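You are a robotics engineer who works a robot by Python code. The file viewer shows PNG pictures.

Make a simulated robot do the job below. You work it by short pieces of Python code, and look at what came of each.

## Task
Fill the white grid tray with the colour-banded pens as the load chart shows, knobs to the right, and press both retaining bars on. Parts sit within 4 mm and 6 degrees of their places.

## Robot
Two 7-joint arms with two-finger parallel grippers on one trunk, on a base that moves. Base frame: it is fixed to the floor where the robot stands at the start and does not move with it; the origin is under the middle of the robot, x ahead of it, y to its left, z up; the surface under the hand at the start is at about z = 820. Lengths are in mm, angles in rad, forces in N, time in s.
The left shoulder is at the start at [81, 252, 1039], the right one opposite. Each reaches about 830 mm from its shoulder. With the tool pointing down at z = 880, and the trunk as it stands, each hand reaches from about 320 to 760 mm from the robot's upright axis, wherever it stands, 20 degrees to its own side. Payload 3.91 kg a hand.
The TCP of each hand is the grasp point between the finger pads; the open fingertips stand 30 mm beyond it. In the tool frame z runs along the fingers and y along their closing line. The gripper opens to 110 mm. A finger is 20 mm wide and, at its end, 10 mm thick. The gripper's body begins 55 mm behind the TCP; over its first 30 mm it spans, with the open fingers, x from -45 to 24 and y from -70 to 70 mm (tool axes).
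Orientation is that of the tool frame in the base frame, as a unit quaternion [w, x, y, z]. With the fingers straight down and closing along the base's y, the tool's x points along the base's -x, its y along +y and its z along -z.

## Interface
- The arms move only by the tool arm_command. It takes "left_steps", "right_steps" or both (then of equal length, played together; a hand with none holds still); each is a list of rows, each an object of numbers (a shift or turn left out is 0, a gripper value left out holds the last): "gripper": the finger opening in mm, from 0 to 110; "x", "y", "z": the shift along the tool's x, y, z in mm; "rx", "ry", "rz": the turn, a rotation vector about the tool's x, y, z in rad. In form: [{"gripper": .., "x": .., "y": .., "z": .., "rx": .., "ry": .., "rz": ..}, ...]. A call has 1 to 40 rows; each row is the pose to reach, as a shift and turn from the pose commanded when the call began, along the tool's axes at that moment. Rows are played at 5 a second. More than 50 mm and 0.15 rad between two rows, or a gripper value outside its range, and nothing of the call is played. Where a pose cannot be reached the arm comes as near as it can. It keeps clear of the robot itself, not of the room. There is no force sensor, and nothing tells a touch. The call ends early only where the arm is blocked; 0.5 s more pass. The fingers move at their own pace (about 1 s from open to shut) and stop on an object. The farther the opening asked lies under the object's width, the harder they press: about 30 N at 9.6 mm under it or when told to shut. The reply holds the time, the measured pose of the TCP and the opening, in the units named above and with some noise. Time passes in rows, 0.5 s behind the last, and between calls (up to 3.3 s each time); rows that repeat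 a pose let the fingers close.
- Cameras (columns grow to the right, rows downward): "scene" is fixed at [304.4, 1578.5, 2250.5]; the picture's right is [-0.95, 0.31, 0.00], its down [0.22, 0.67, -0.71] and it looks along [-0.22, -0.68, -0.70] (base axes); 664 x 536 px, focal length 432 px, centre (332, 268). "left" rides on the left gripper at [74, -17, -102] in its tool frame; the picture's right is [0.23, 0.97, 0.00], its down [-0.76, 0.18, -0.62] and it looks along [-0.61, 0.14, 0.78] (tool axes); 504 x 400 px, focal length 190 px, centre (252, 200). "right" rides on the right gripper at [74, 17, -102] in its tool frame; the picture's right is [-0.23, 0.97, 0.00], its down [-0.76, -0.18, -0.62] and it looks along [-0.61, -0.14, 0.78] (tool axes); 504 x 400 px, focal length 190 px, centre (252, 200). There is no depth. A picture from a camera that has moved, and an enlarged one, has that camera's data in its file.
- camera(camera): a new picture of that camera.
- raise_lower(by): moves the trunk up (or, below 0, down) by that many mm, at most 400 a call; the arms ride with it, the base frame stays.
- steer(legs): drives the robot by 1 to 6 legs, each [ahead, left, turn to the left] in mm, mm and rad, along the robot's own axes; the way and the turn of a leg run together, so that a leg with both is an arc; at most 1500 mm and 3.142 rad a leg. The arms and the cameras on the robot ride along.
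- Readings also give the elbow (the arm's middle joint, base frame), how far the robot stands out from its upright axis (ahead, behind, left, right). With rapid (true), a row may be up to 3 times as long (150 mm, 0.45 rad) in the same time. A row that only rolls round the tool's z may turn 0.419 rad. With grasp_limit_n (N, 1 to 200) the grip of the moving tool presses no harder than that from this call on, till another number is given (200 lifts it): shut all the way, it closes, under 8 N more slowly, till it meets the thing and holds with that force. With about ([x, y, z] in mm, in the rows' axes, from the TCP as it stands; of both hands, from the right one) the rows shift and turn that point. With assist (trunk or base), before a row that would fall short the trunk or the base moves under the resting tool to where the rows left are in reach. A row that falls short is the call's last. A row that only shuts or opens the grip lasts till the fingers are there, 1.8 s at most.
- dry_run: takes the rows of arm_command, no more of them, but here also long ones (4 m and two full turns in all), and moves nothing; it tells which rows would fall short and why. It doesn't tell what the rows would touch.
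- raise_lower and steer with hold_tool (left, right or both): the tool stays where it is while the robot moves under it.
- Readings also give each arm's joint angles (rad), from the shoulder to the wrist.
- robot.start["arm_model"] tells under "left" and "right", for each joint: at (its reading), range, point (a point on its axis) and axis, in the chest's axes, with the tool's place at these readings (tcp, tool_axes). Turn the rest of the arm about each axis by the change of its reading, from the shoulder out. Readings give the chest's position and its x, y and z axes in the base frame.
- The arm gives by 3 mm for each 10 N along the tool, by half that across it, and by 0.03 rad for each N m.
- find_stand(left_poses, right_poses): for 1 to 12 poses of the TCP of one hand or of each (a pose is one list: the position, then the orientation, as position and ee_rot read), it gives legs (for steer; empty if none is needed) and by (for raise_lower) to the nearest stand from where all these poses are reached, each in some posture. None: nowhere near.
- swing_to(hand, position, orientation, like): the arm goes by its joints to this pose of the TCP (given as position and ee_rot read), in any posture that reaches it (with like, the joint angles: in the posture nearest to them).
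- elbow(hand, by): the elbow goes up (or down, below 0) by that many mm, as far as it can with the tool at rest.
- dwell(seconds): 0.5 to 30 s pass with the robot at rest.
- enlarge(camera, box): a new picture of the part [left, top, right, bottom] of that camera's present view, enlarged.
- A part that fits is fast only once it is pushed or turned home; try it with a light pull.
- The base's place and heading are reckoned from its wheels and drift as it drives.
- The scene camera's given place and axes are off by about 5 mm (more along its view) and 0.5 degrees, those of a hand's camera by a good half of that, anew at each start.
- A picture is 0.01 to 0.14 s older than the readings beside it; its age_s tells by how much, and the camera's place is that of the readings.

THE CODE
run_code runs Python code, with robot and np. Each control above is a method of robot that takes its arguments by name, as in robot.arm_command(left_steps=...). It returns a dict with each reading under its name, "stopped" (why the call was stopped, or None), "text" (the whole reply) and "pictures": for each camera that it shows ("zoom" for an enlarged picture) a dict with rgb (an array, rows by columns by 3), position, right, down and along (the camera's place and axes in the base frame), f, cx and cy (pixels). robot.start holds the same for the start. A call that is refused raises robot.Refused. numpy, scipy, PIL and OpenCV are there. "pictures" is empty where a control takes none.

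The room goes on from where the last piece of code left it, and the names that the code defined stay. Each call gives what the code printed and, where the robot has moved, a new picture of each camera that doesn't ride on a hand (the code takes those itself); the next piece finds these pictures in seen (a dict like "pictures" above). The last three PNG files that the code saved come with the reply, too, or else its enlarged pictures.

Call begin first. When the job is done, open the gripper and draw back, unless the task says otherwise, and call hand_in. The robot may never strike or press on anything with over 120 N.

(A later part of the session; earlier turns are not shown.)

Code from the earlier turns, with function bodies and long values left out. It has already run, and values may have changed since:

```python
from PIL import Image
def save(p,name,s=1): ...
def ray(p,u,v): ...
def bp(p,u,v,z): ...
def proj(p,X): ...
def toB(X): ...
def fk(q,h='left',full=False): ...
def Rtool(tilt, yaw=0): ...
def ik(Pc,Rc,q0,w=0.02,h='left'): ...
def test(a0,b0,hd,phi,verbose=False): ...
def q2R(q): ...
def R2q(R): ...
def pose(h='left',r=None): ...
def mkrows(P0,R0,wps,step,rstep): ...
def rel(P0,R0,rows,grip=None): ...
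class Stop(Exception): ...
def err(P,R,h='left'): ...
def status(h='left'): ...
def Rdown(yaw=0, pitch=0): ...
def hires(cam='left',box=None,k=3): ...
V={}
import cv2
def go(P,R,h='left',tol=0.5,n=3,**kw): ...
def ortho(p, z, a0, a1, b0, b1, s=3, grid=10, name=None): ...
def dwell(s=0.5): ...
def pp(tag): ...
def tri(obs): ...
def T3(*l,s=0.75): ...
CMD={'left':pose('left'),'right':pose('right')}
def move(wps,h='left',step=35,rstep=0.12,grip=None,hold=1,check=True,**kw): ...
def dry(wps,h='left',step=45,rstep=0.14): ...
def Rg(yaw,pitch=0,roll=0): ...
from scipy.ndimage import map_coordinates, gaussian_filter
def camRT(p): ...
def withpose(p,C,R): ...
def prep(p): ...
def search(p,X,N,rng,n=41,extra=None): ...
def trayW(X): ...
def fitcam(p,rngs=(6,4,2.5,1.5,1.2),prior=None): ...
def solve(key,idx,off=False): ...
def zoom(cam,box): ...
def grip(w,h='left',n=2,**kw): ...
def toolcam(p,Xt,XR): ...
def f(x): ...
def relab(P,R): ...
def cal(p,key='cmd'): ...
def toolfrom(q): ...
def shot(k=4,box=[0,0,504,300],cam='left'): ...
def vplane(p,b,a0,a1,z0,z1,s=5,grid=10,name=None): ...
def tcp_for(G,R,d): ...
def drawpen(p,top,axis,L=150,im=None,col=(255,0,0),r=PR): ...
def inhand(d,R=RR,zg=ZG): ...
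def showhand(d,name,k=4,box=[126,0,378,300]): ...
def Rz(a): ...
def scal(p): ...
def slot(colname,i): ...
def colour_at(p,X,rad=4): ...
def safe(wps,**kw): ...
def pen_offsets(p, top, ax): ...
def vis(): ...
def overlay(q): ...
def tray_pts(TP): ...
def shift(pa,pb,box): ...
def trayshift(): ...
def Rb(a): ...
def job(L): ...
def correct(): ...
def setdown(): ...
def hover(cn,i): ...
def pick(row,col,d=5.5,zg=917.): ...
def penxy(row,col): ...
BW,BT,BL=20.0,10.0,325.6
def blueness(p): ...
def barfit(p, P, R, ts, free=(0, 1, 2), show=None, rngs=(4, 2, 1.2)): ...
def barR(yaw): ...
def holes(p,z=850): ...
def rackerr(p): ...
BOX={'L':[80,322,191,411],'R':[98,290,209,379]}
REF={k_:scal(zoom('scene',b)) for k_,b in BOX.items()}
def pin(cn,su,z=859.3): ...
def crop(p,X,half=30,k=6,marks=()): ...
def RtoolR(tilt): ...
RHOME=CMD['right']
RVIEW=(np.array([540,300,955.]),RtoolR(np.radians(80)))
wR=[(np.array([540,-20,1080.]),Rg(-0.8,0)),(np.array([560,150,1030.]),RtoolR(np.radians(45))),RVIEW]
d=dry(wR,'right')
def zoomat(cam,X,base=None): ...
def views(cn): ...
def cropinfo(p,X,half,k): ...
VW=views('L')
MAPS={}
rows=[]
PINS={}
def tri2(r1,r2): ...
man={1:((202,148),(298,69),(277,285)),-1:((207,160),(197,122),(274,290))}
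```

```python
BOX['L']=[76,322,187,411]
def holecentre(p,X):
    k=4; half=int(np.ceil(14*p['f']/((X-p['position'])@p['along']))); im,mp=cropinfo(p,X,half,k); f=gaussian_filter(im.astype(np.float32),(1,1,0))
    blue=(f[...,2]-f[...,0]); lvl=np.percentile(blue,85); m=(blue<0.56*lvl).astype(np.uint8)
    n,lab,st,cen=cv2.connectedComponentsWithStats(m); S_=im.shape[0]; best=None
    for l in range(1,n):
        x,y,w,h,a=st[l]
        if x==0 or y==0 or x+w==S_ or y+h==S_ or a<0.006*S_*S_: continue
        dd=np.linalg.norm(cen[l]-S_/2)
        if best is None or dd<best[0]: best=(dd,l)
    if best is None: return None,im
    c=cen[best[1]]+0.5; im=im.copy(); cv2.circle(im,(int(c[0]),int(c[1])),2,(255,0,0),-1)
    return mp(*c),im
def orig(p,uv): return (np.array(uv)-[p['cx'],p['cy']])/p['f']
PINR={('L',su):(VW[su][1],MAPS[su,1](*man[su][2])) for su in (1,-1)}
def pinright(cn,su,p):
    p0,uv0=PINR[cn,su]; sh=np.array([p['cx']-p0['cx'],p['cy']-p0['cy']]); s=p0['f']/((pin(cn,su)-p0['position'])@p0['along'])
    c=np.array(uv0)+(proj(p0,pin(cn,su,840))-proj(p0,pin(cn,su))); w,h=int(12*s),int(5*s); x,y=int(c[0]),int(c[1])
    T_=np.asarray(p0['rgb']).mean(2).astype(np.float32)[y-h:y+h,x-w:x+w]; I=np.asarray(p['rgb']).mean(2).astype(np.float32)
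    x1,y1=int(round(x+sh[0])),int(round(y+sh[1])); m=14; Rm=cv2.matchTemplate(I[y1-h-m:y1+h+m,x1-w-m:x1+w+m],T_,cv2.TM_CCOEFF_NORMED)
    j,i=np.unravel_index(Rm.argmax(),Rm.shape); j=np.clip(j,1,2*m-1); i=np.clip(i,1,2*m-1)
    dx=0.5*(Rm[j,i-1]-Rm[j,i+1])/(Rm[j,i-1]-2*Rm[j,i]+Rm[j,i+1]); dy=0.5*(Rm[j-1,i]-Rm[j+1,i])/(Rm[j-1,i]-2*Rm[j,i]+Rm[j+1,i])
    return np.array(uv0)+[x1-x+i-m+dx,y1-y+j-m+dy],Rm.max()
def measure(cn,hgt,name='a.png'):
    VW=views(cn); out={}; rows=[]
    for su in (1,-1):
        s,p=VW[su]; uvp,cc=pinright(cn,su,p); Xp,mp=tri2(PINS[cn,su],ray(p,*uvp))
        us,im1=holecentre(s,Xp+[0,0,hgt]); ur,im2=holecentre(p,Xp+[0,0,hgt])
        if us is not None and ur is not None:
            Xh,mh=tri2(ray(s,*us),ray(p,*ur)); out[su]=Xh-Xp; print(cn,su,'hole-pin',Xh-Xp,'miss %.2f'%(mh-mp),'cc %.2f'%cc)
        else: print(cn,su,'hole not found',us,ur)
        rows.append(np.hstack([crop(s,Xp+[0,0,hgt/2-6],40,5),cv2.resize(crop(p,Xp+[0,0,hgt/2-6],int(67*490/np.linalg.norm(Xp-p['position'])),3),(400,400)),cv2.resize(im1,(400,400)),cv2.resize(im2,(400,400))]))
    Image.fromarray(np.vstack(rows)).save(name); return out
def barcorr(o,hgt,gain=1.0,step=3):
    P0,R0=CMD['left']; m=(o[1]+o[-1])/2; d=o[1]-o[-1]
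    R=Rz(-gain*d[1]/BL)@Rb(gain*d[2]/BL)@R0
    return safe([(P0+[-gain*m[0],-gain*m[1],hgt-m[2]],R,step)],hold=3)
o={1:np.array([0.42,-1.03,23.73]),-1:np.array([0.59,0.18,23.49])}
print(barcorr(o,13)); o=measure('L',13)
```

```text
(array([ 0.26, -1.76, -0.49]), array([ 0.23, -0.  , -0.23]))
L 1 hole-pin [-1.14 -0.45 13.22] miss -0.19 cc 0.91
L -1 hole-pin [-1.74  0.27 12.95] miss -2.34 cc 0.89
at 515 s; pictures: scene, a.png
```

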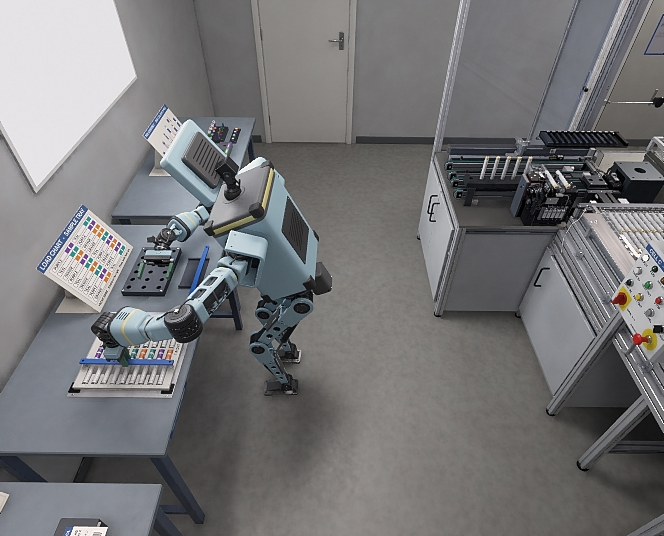

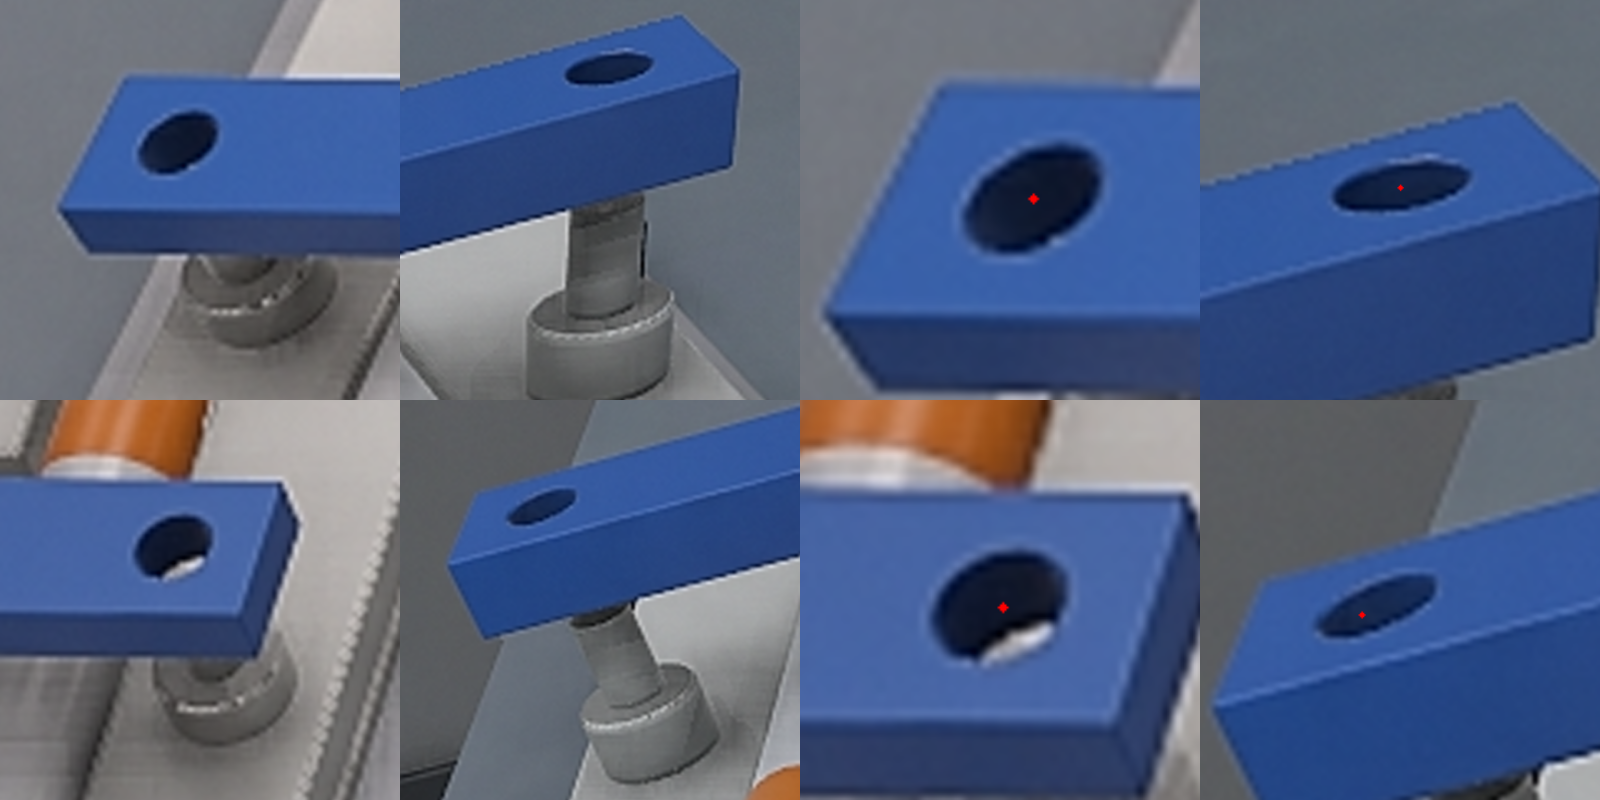

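```python
import inspect
def holecentre(p,X):
    k=4; half=int(np.ceil(14*p['f']/((X-p['position'])@p['along']))); im,mp=cropinfo(p,X,half,k); f=gaussian_filter(im.astype(np.float32),(1.5,1.5,0))
    blue=(f[...,2]-f[...,0]); lvl=np.percentile(blue,85); S_=im.shape[0]; res=None
    for thr in (0.5,0.58,0.66,0.72):
        m=(blue<thr*lvl).astype(np.uint8); n,lab,st,cen=cv2.connectedComponentsWithStats(m); best=None
        for l in range(1,n):
            x,y,w,h,a=st[l]
            if x==0 or y==0 or x+w==S_ or y+h==S_ or a<0.006*S_*S_ or w>0.5*S_ or h>0.45*S_: continue
            dd=np.linalg.norm(cen[l]-S_/2)
            if best is None or dd<best[0]: best=(dd,l)
        if best is not None: res=(cen[best[1]]+0.5,(lab==best[1]).astype(np.uint8))
    if res is None: return None,im
    c=res[0]; im=im.copy(); cv2.circle(im,(int(c[0]),int(c[1])),2,(255,0,0),-1); cv2.drawContours(im,cv2.findContours(res[1],cv2.RETR_EXTERNAL,cv2.CHAIN_APPROX_NONE)[0],-1,(255,255,0),1)
    return mp(*c),im
o=measure('L',13)
for it in range(3):
    print(barcorr(o,12,gain=0.75)); o=measure('L',12)
    if max(np.abs(v[:2]).max() for v in o.values())<0.55: break
```

```text
L 1 hole-pin [-1.09 -0.43 13.26] miss -0.16 cc 0.91
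L -1 hole-pin [-1.16  0.4  13.  ] miss -1.29 cc 0.89
(array([ 0.2 , -0.66, -1.26]), array([ 0.23, -0.04, -0.34]))
L 1 hole-pin [-0.09 -0.15 11.21] miss -0.08 cc 0.87
L -1 hole-pin [ 0.04  0.73 10.98] miss -1.02 cc 0.87
(array([-0.67, -1.37, -1.06]), array([ 0.11, -0.09,  0.02]))
L 1 hole-pin [-0.14  1.36 12.36] miss -0.11 cc 0.89
L -1 hole-pin [-0.03 -0.64 12.1 ] miss -1.08 cc 0.88
(array([-0.76, -1.01, -1.13]), array([ 0.34, -0.08, -0.19]))
L 1 hole-pin [-0.08  0.05 12.07] miss -0.05 cc 0.88
L -1 hole-pin [ 0.03  0.89 11.8 ] miss -1.08 cc 0.89
at 518 s; pictures: scene, a.png
```

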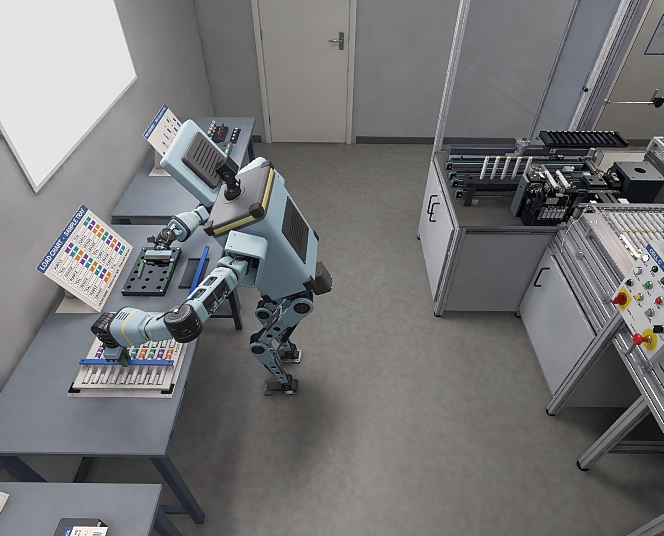

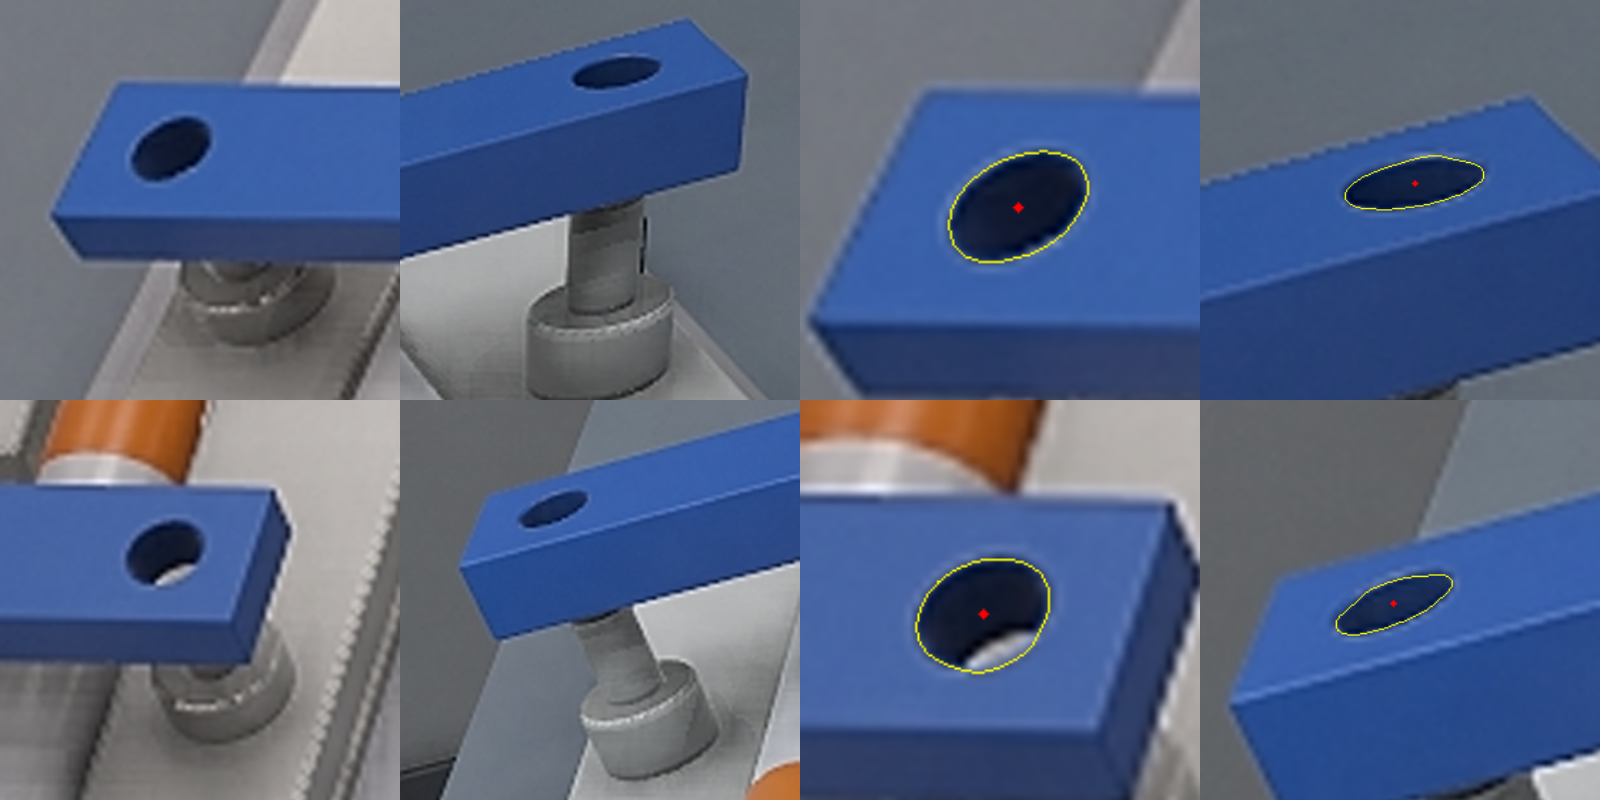

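```python
P0,R0=CMD['left']
print(safe([(P0+[0,-0.4,-6],R0,1.5)],hold=3)); o=measure('L',6)
```

```text
(array([-0.36,  0.38,  1.17]), array([ 0.34, -0.08, -0.19]))
L 1 hole-pin [-0.25 -0.26  8.25] miss -0.10 cc 0.77
L -1 hole-pin [-0.01  0.47  8.08] miss -0.93 cc 0.77
at 520 s; pictures: scene, a.png
```

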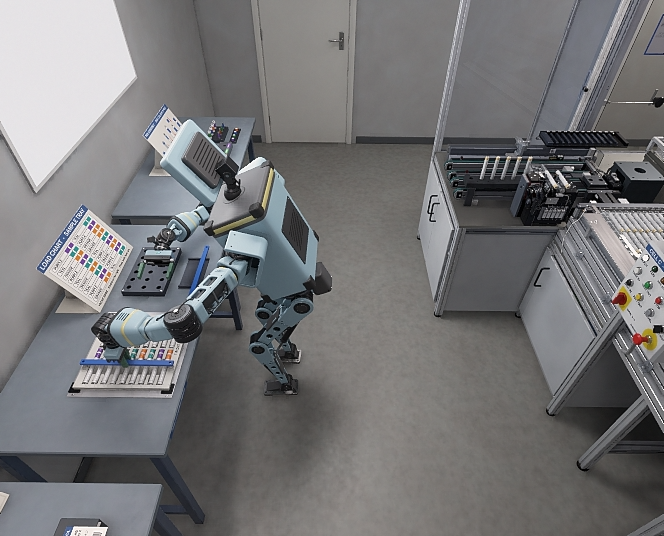

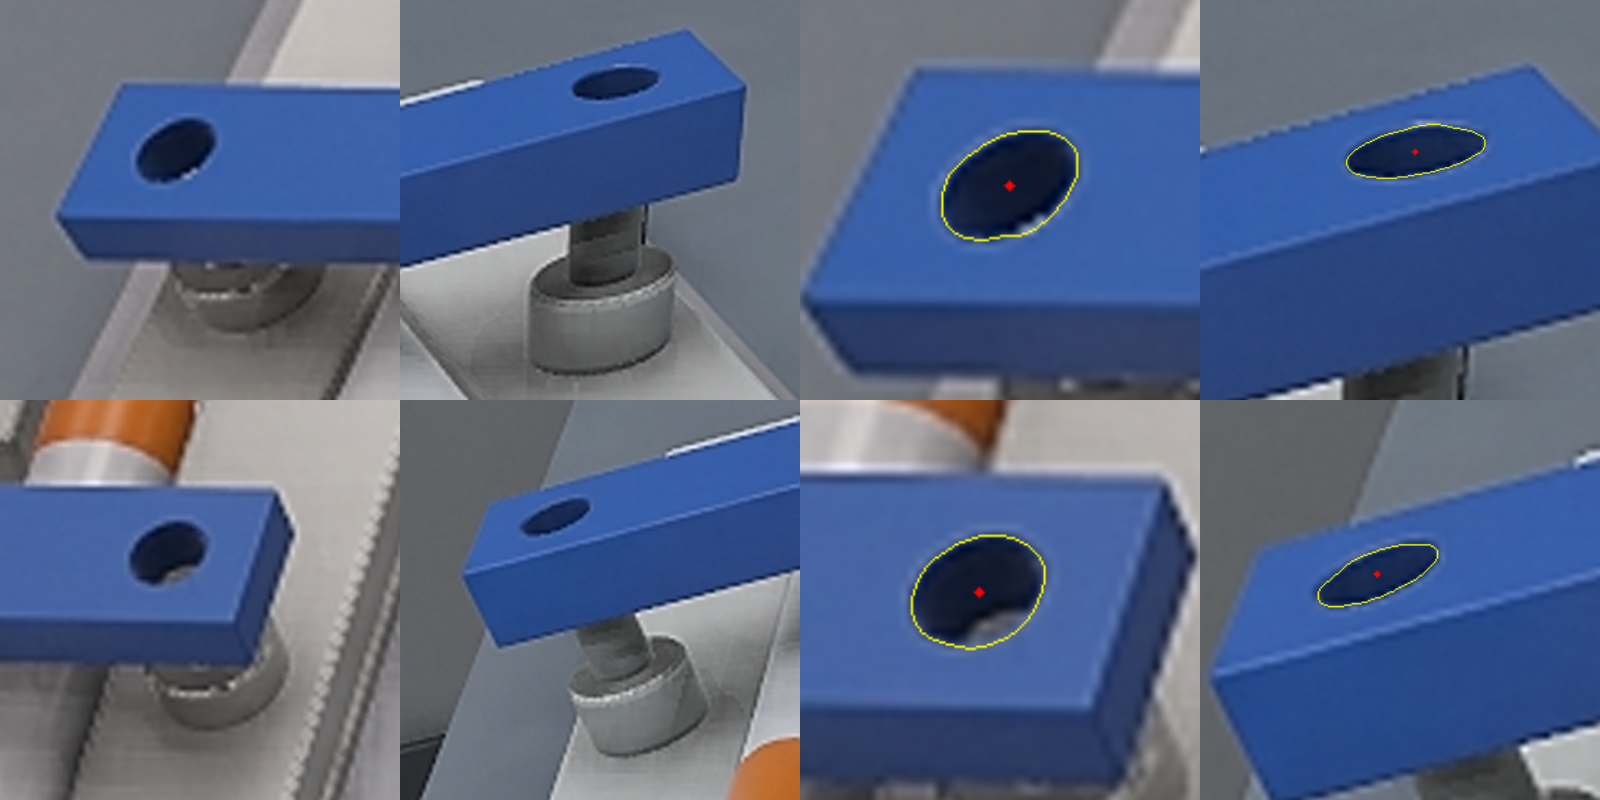

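```python
P0,R0=CMD['left']
print(safe([(P0+[0,0,-4],R0,1.5)],hold=3)); o=measure('L',4)
```

```text
(array([-0.2 ,  0.22,  0.77]), array([ 0.34, -0.08, -0.19]))
L 1 hole-pin [-0.16  0.08  2.74] miss -0.21 cc 0.56
L -1 hole-pin [0.11 0.73 2.6 ] miss -1.00 cc 0.59
at 521 s; pictures: scene, a.png
```

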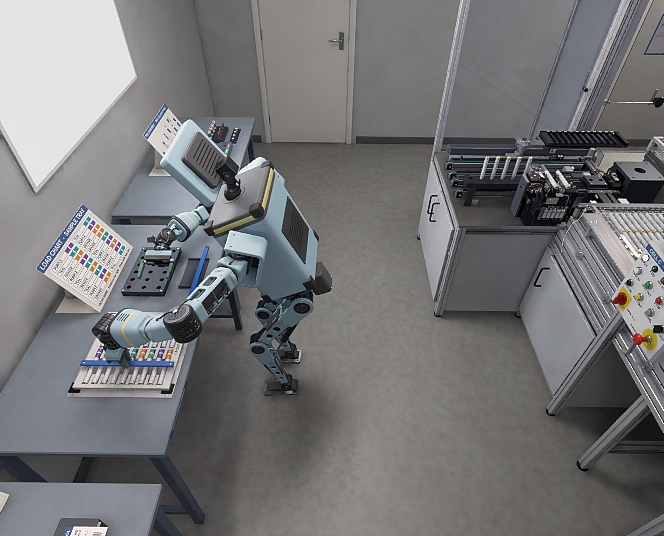

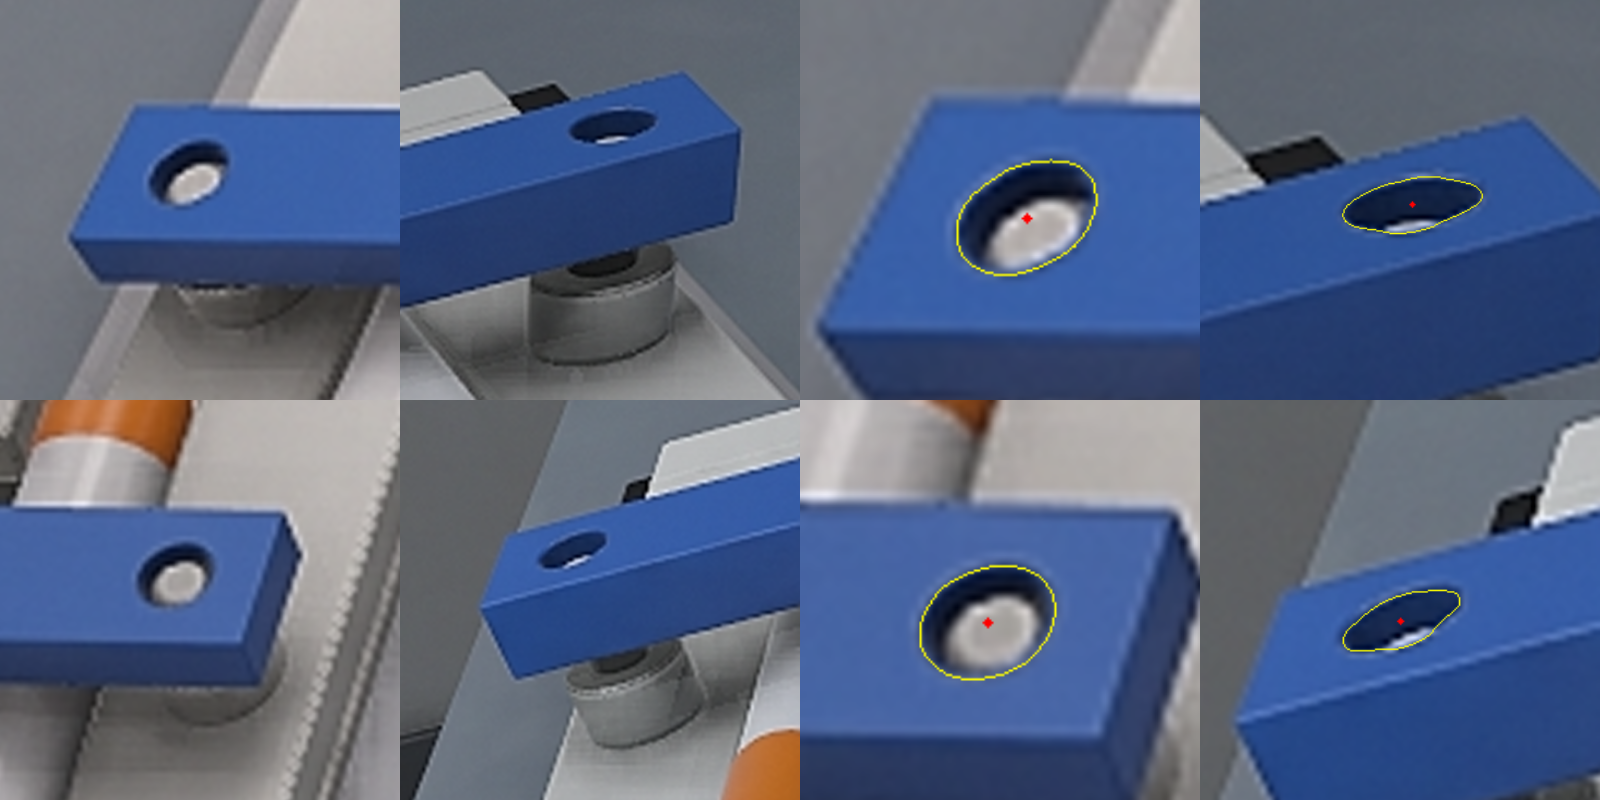

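```python
def tryMeasure(cn,h,name='a.png'):
    try: return measure(cn,h,name)
    except Exception as e: print('measure failed',e)
for dz,nm in ((-3,'a.png'),(-3,'b.png'),(-3,'c.png')):
    P0,R0=CMD['left']
    print('cmd z',P0[2]+dz,safe([(P0+[0,0,dz],R0,1.5)],hold=3)); o=tryMeasure('L',0,nm)
```

```text
cmd z 882.7327359575091 (array([-0.31,  1.14, -0.43]), array([ 0.34, -0.08, -0.19]))
L 1 hole-pin [-0.09  0.1  -0.23] miss -0.28 cc 0.36
L -1 hole-pin [0.41 0.89 0.07] miss -0.30 cc 0.39
cmd z 879.7327359575091 (array([ 0.65, -0.12,  1.67]), array([ 0.09, -0.01, -0.06]))
L 1 hole not found (np.float64(49.73209233893692), np.float64(246.61977621390247)) None
L -1 hole-pin [ 0.15  0.56 -1.09] miss -0.94 cc 0.39
cmd z 876.7327359575091 (array([ 0.65, -0.12,  4.67]), array([ 0.09, -0.01, -0.06]))
L 1 hole not found (np.float64(49.68808656391144), np.float64(246.57699186242706)) None
L -1 hole-pin [ 0.2   0.5  -1.11] miss -0.96 cc 0.39
at 525 s; pictures: scene, a.png, b.png, c.png
```

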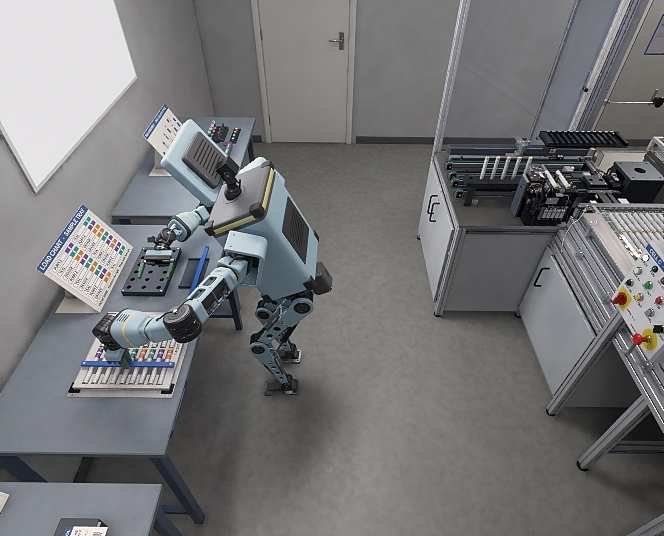

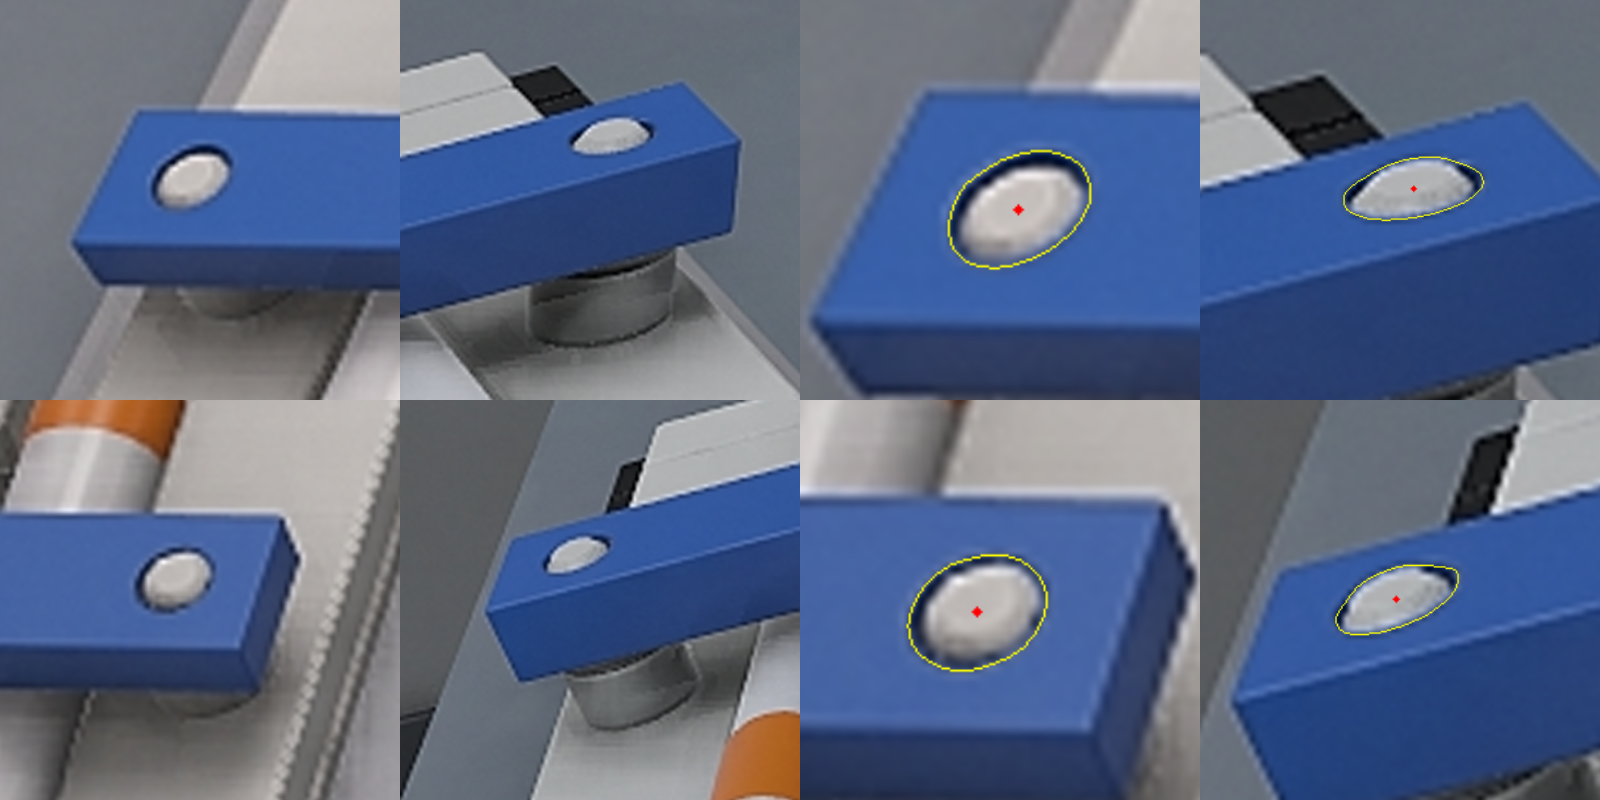

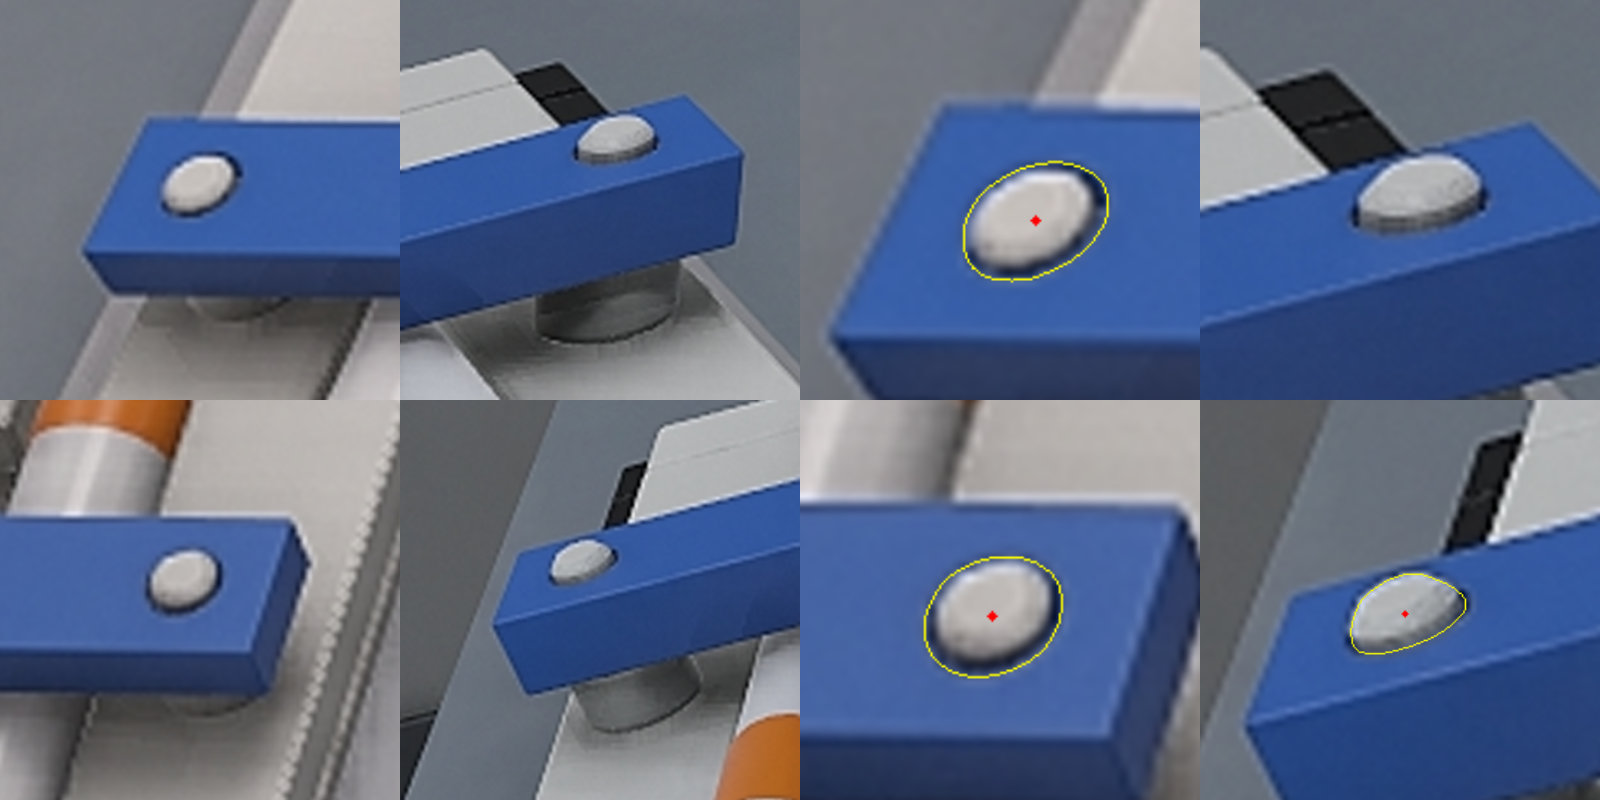

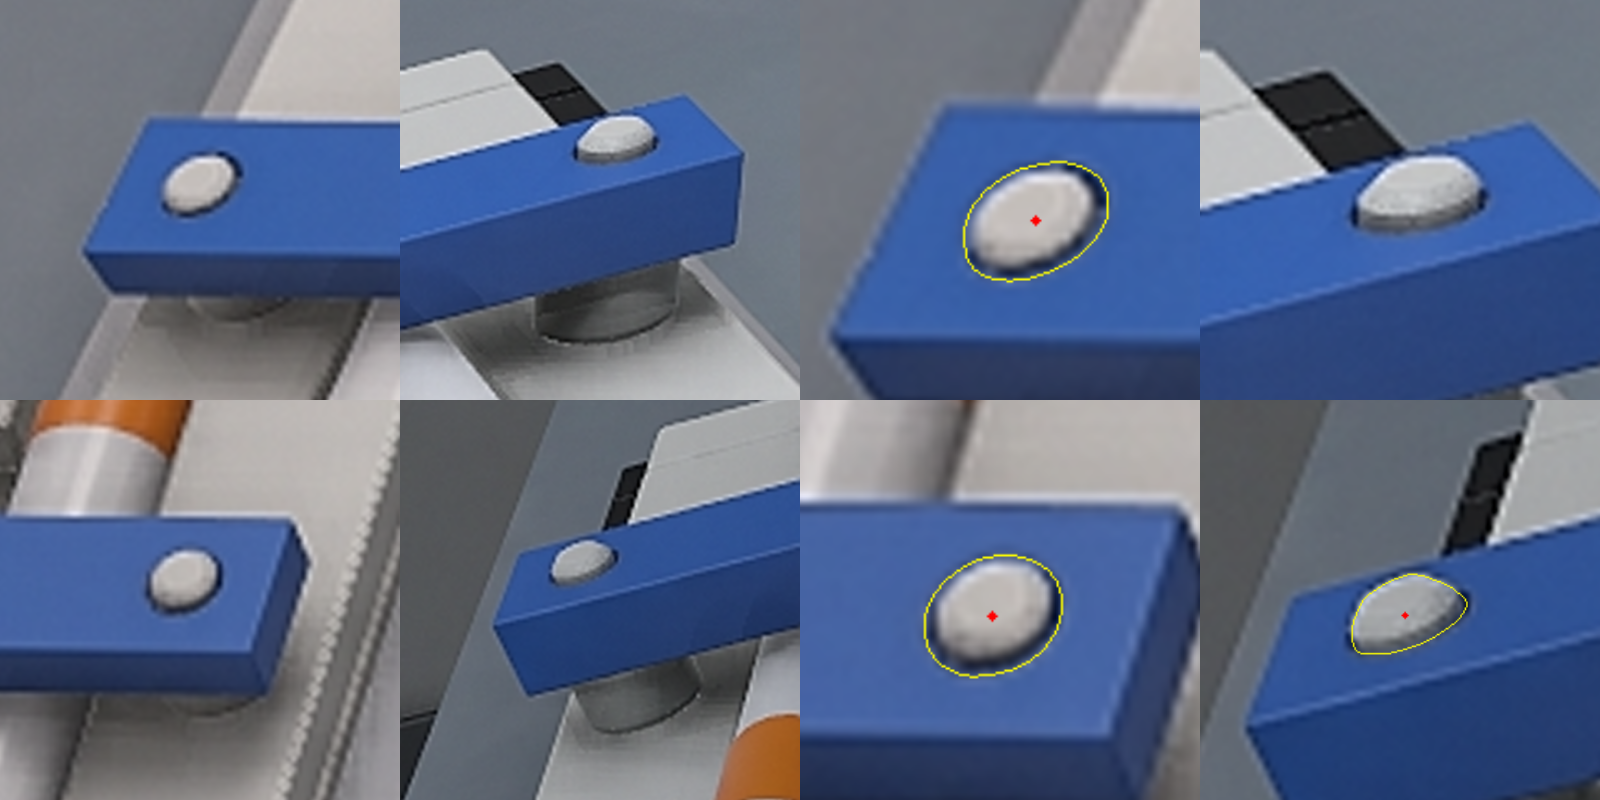

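```python
P0,R0=CMD['left']; ZC=881.4
print(safe([(np.r_[P0[:2],ZC-8],R0,1.5)],hold=5)); V['press']=views('L')
print(safe([(np.r_[P0[:2],ZC],R0,2)],hold=3),pose()[0]); V['rest']=views('L')
print(safe([(np.r_[P0[:2],ZC+2.5],R0,1)],hold=4),pose()[0]); V['pull']=views('L')
def strip(names,cn):
    return np.vstack([np.hstack([cv2.resize(crop(V[n][su][1],pin(cn,su,850),int(75*490/np.linalg.norm(pin(cn,su)-V[n][su][1]['position'])),3),(450,450)) for n in names]) for su in (1,-1)])
Image.fromarray(strip(['press','rest','pull'],'L')).save('a.png')
```

```text
(array([ 0.69, -0.21,  8.  ]), array([ 0.23, -0.1 , -0.06]))
(array([ 0.78, -0.18,  0.  ]), array([ 0.21,  0.01, -0.06])) [550.83 686.43 881.4 ]
(array([ 0.34, -0.12, -1.8 ]), array([ 0.32,  0.03, -0.19])) [550.39 686.49 882.1 ]
at 529 s; pictures: scene, a.png
```

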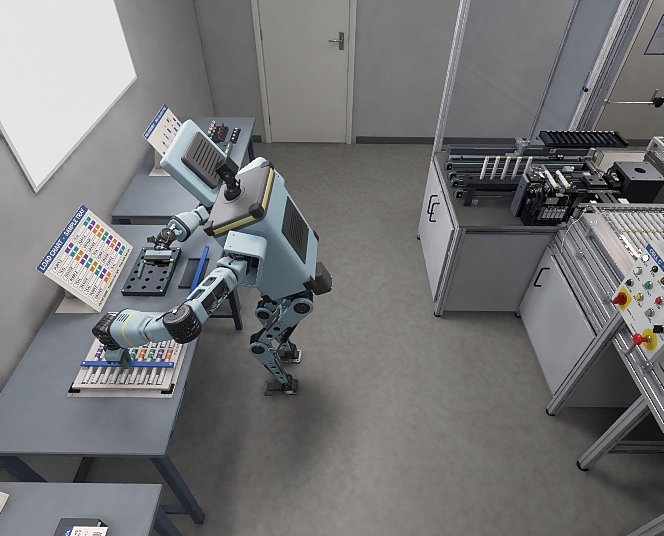

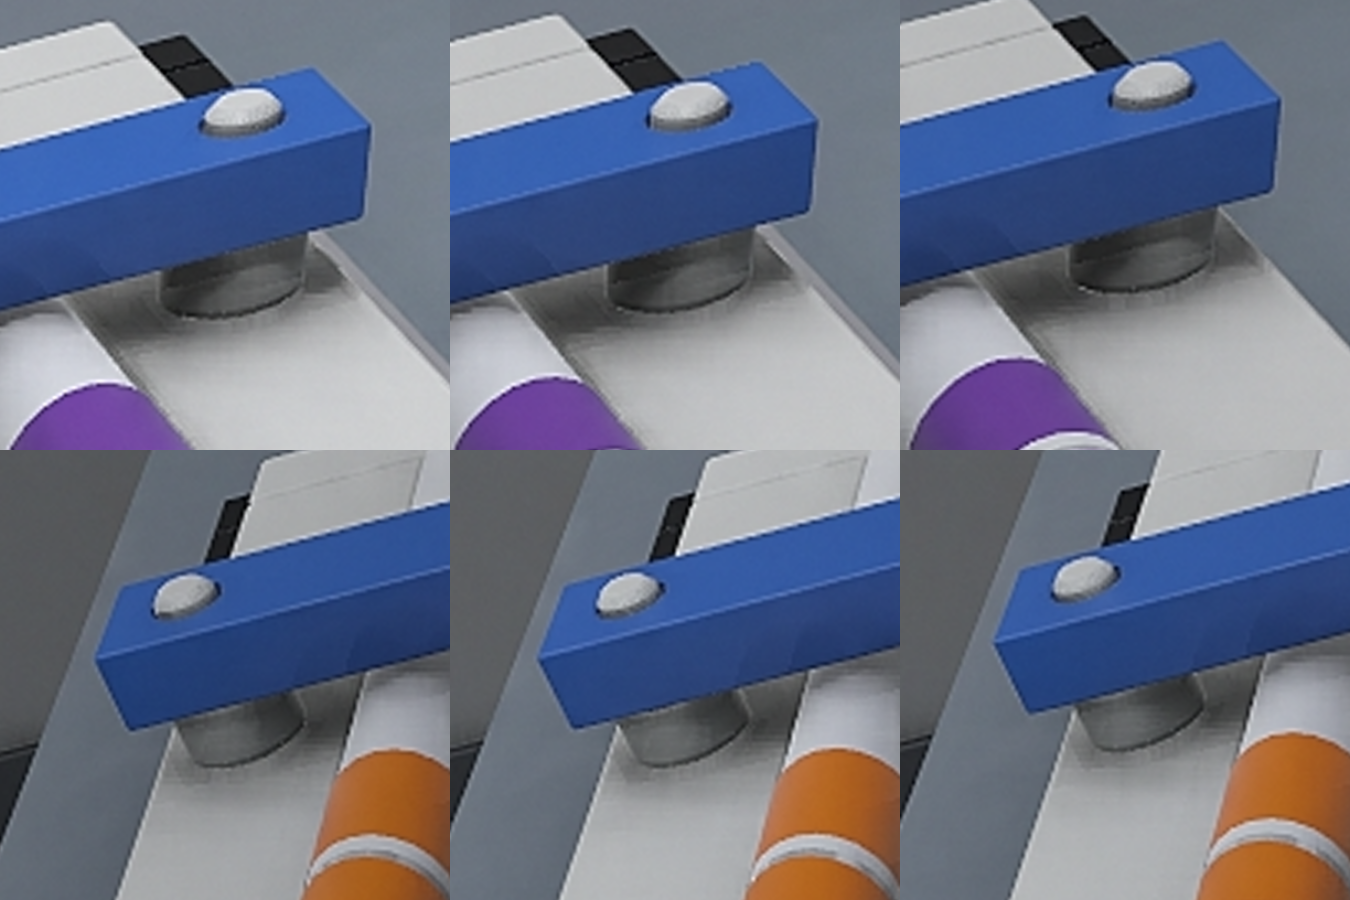

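```python
P0,R0=CMD['left']
print(safe([(np.r_[P0[:2],ZC-0.5],R0,1)],hold=3),pose()[0]); print(grip(40,n=2))
print(safe([(np.r_[P0[:2],ZC+15],R0,5),(np.r_[P0[:2],960],R0,20)],hold=1))
wB=[wR[1],wR[0],RHOME]; d=dry(wB,'right'); print(d); assert d=='every row is in reach'
print(move(wB,'right',hold=2)); status('right')
BP=np.array([407.0,165.2,841.3]); byaw=np.radians(0.1); RG=Rg(-np.pi/2+byaw,0)
print(safe([(np.array([520,450,970.]),Rg(-0.3,0)),(np.array([420,200,950.]),RG)],hold=1,grip=45)); status()
print(safe([(BP+[0,0,30+12],RG,20)],hold=3)); status()
p=shot(3,[0,0,504,266]); print(rackerr(p))
Pn,Rn,x,n,res=barfit(p,BP,barR(byaw),np.arange(-20,85,3.),free=(0,2),show='a.png'); print(Pn,x,np.degrees(x[2]/100),n,res)
REF['R']=scal(zoom('scene',BOX['R']))
p,o=trayshift(); print(o); save(p,'z.png',1.6)
Image.fromarray(np.hstack([crop(REF['R'],pin('R',su,852),marks=[(pin('R',su,858),4,(255,0,0))]) for su in (1,-1)])).save('b.png')
```

```text
(array([-0.  , -0.66,  0.7 ]), array([ 0.21,  0.01, -0.06])) [550.04 685.95 881.6 ]
40.3
(array([-1.25,  0.49, -0.9 ]), array([ 0.21,  0.01, -0.06]))
every row is in reach
(array([ 0.52, -1.51,  0.6 ]), array([0.09, 0.13, 0.47]))
t 538.6 right P [ 380.46 -158.89 1121.9 ] grip 109.8 q [2.241, 1.335, -1.22, 2.342, -1.103, 1.932, -2.056] elbow [ 223.3  -401.26 1189.5 ] chest [ 114.61  173.04 1164.  ]
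(array([0.  , 2.05, 0.  ]), array([ 0.28, -0.2 ,  0.1 ]))
t 542.8 left P [420.   202.05 950.  ] grip 45.3 q [2.204, 0.325, -1.81, 2.14, 1.635, -1.328, 0.232] elbow [ 455.32  497.55 1215.1 ] chest [ 114.2  173.  1163.6]
(array([-0.06,  1.36, -1.4 ]), array([ 0.35, -0.11,  0.1 ]))
t 544.2 left P [406.94 166.56 881.9 ] grip 45.3 q [2.1, 0.18, -1.902, 2.061, 1.497, -1.255, 0.326] elbow [ 470.83  451.27 1169.6 ] chest [ 116.08  171.22 1161.6 ]
(3, array([-0.7 ,  0.14, -0.2 ]), np.float64(0.04650232214047323))
[408.05 165.2  841.3 ] [-1.05  0.   -0.28  0.  ] -0.16278816028667567 70 0.16101014526605587
{'pinBL': [-2.890000104904175, 0.4399999976158142], 'pinFL': [1.0099999904632568, -1.2699999809265137], 'pinFR': [1.2999999523162842, -0.30000001192092896], 'divL': None, 'screw': [-0.009999999776482582, 0.0], 'screw2': [0.029999999329447746, 0.11999999731779099]}
at 544 s; pictures: scene, a.png, z.png, b.png
```

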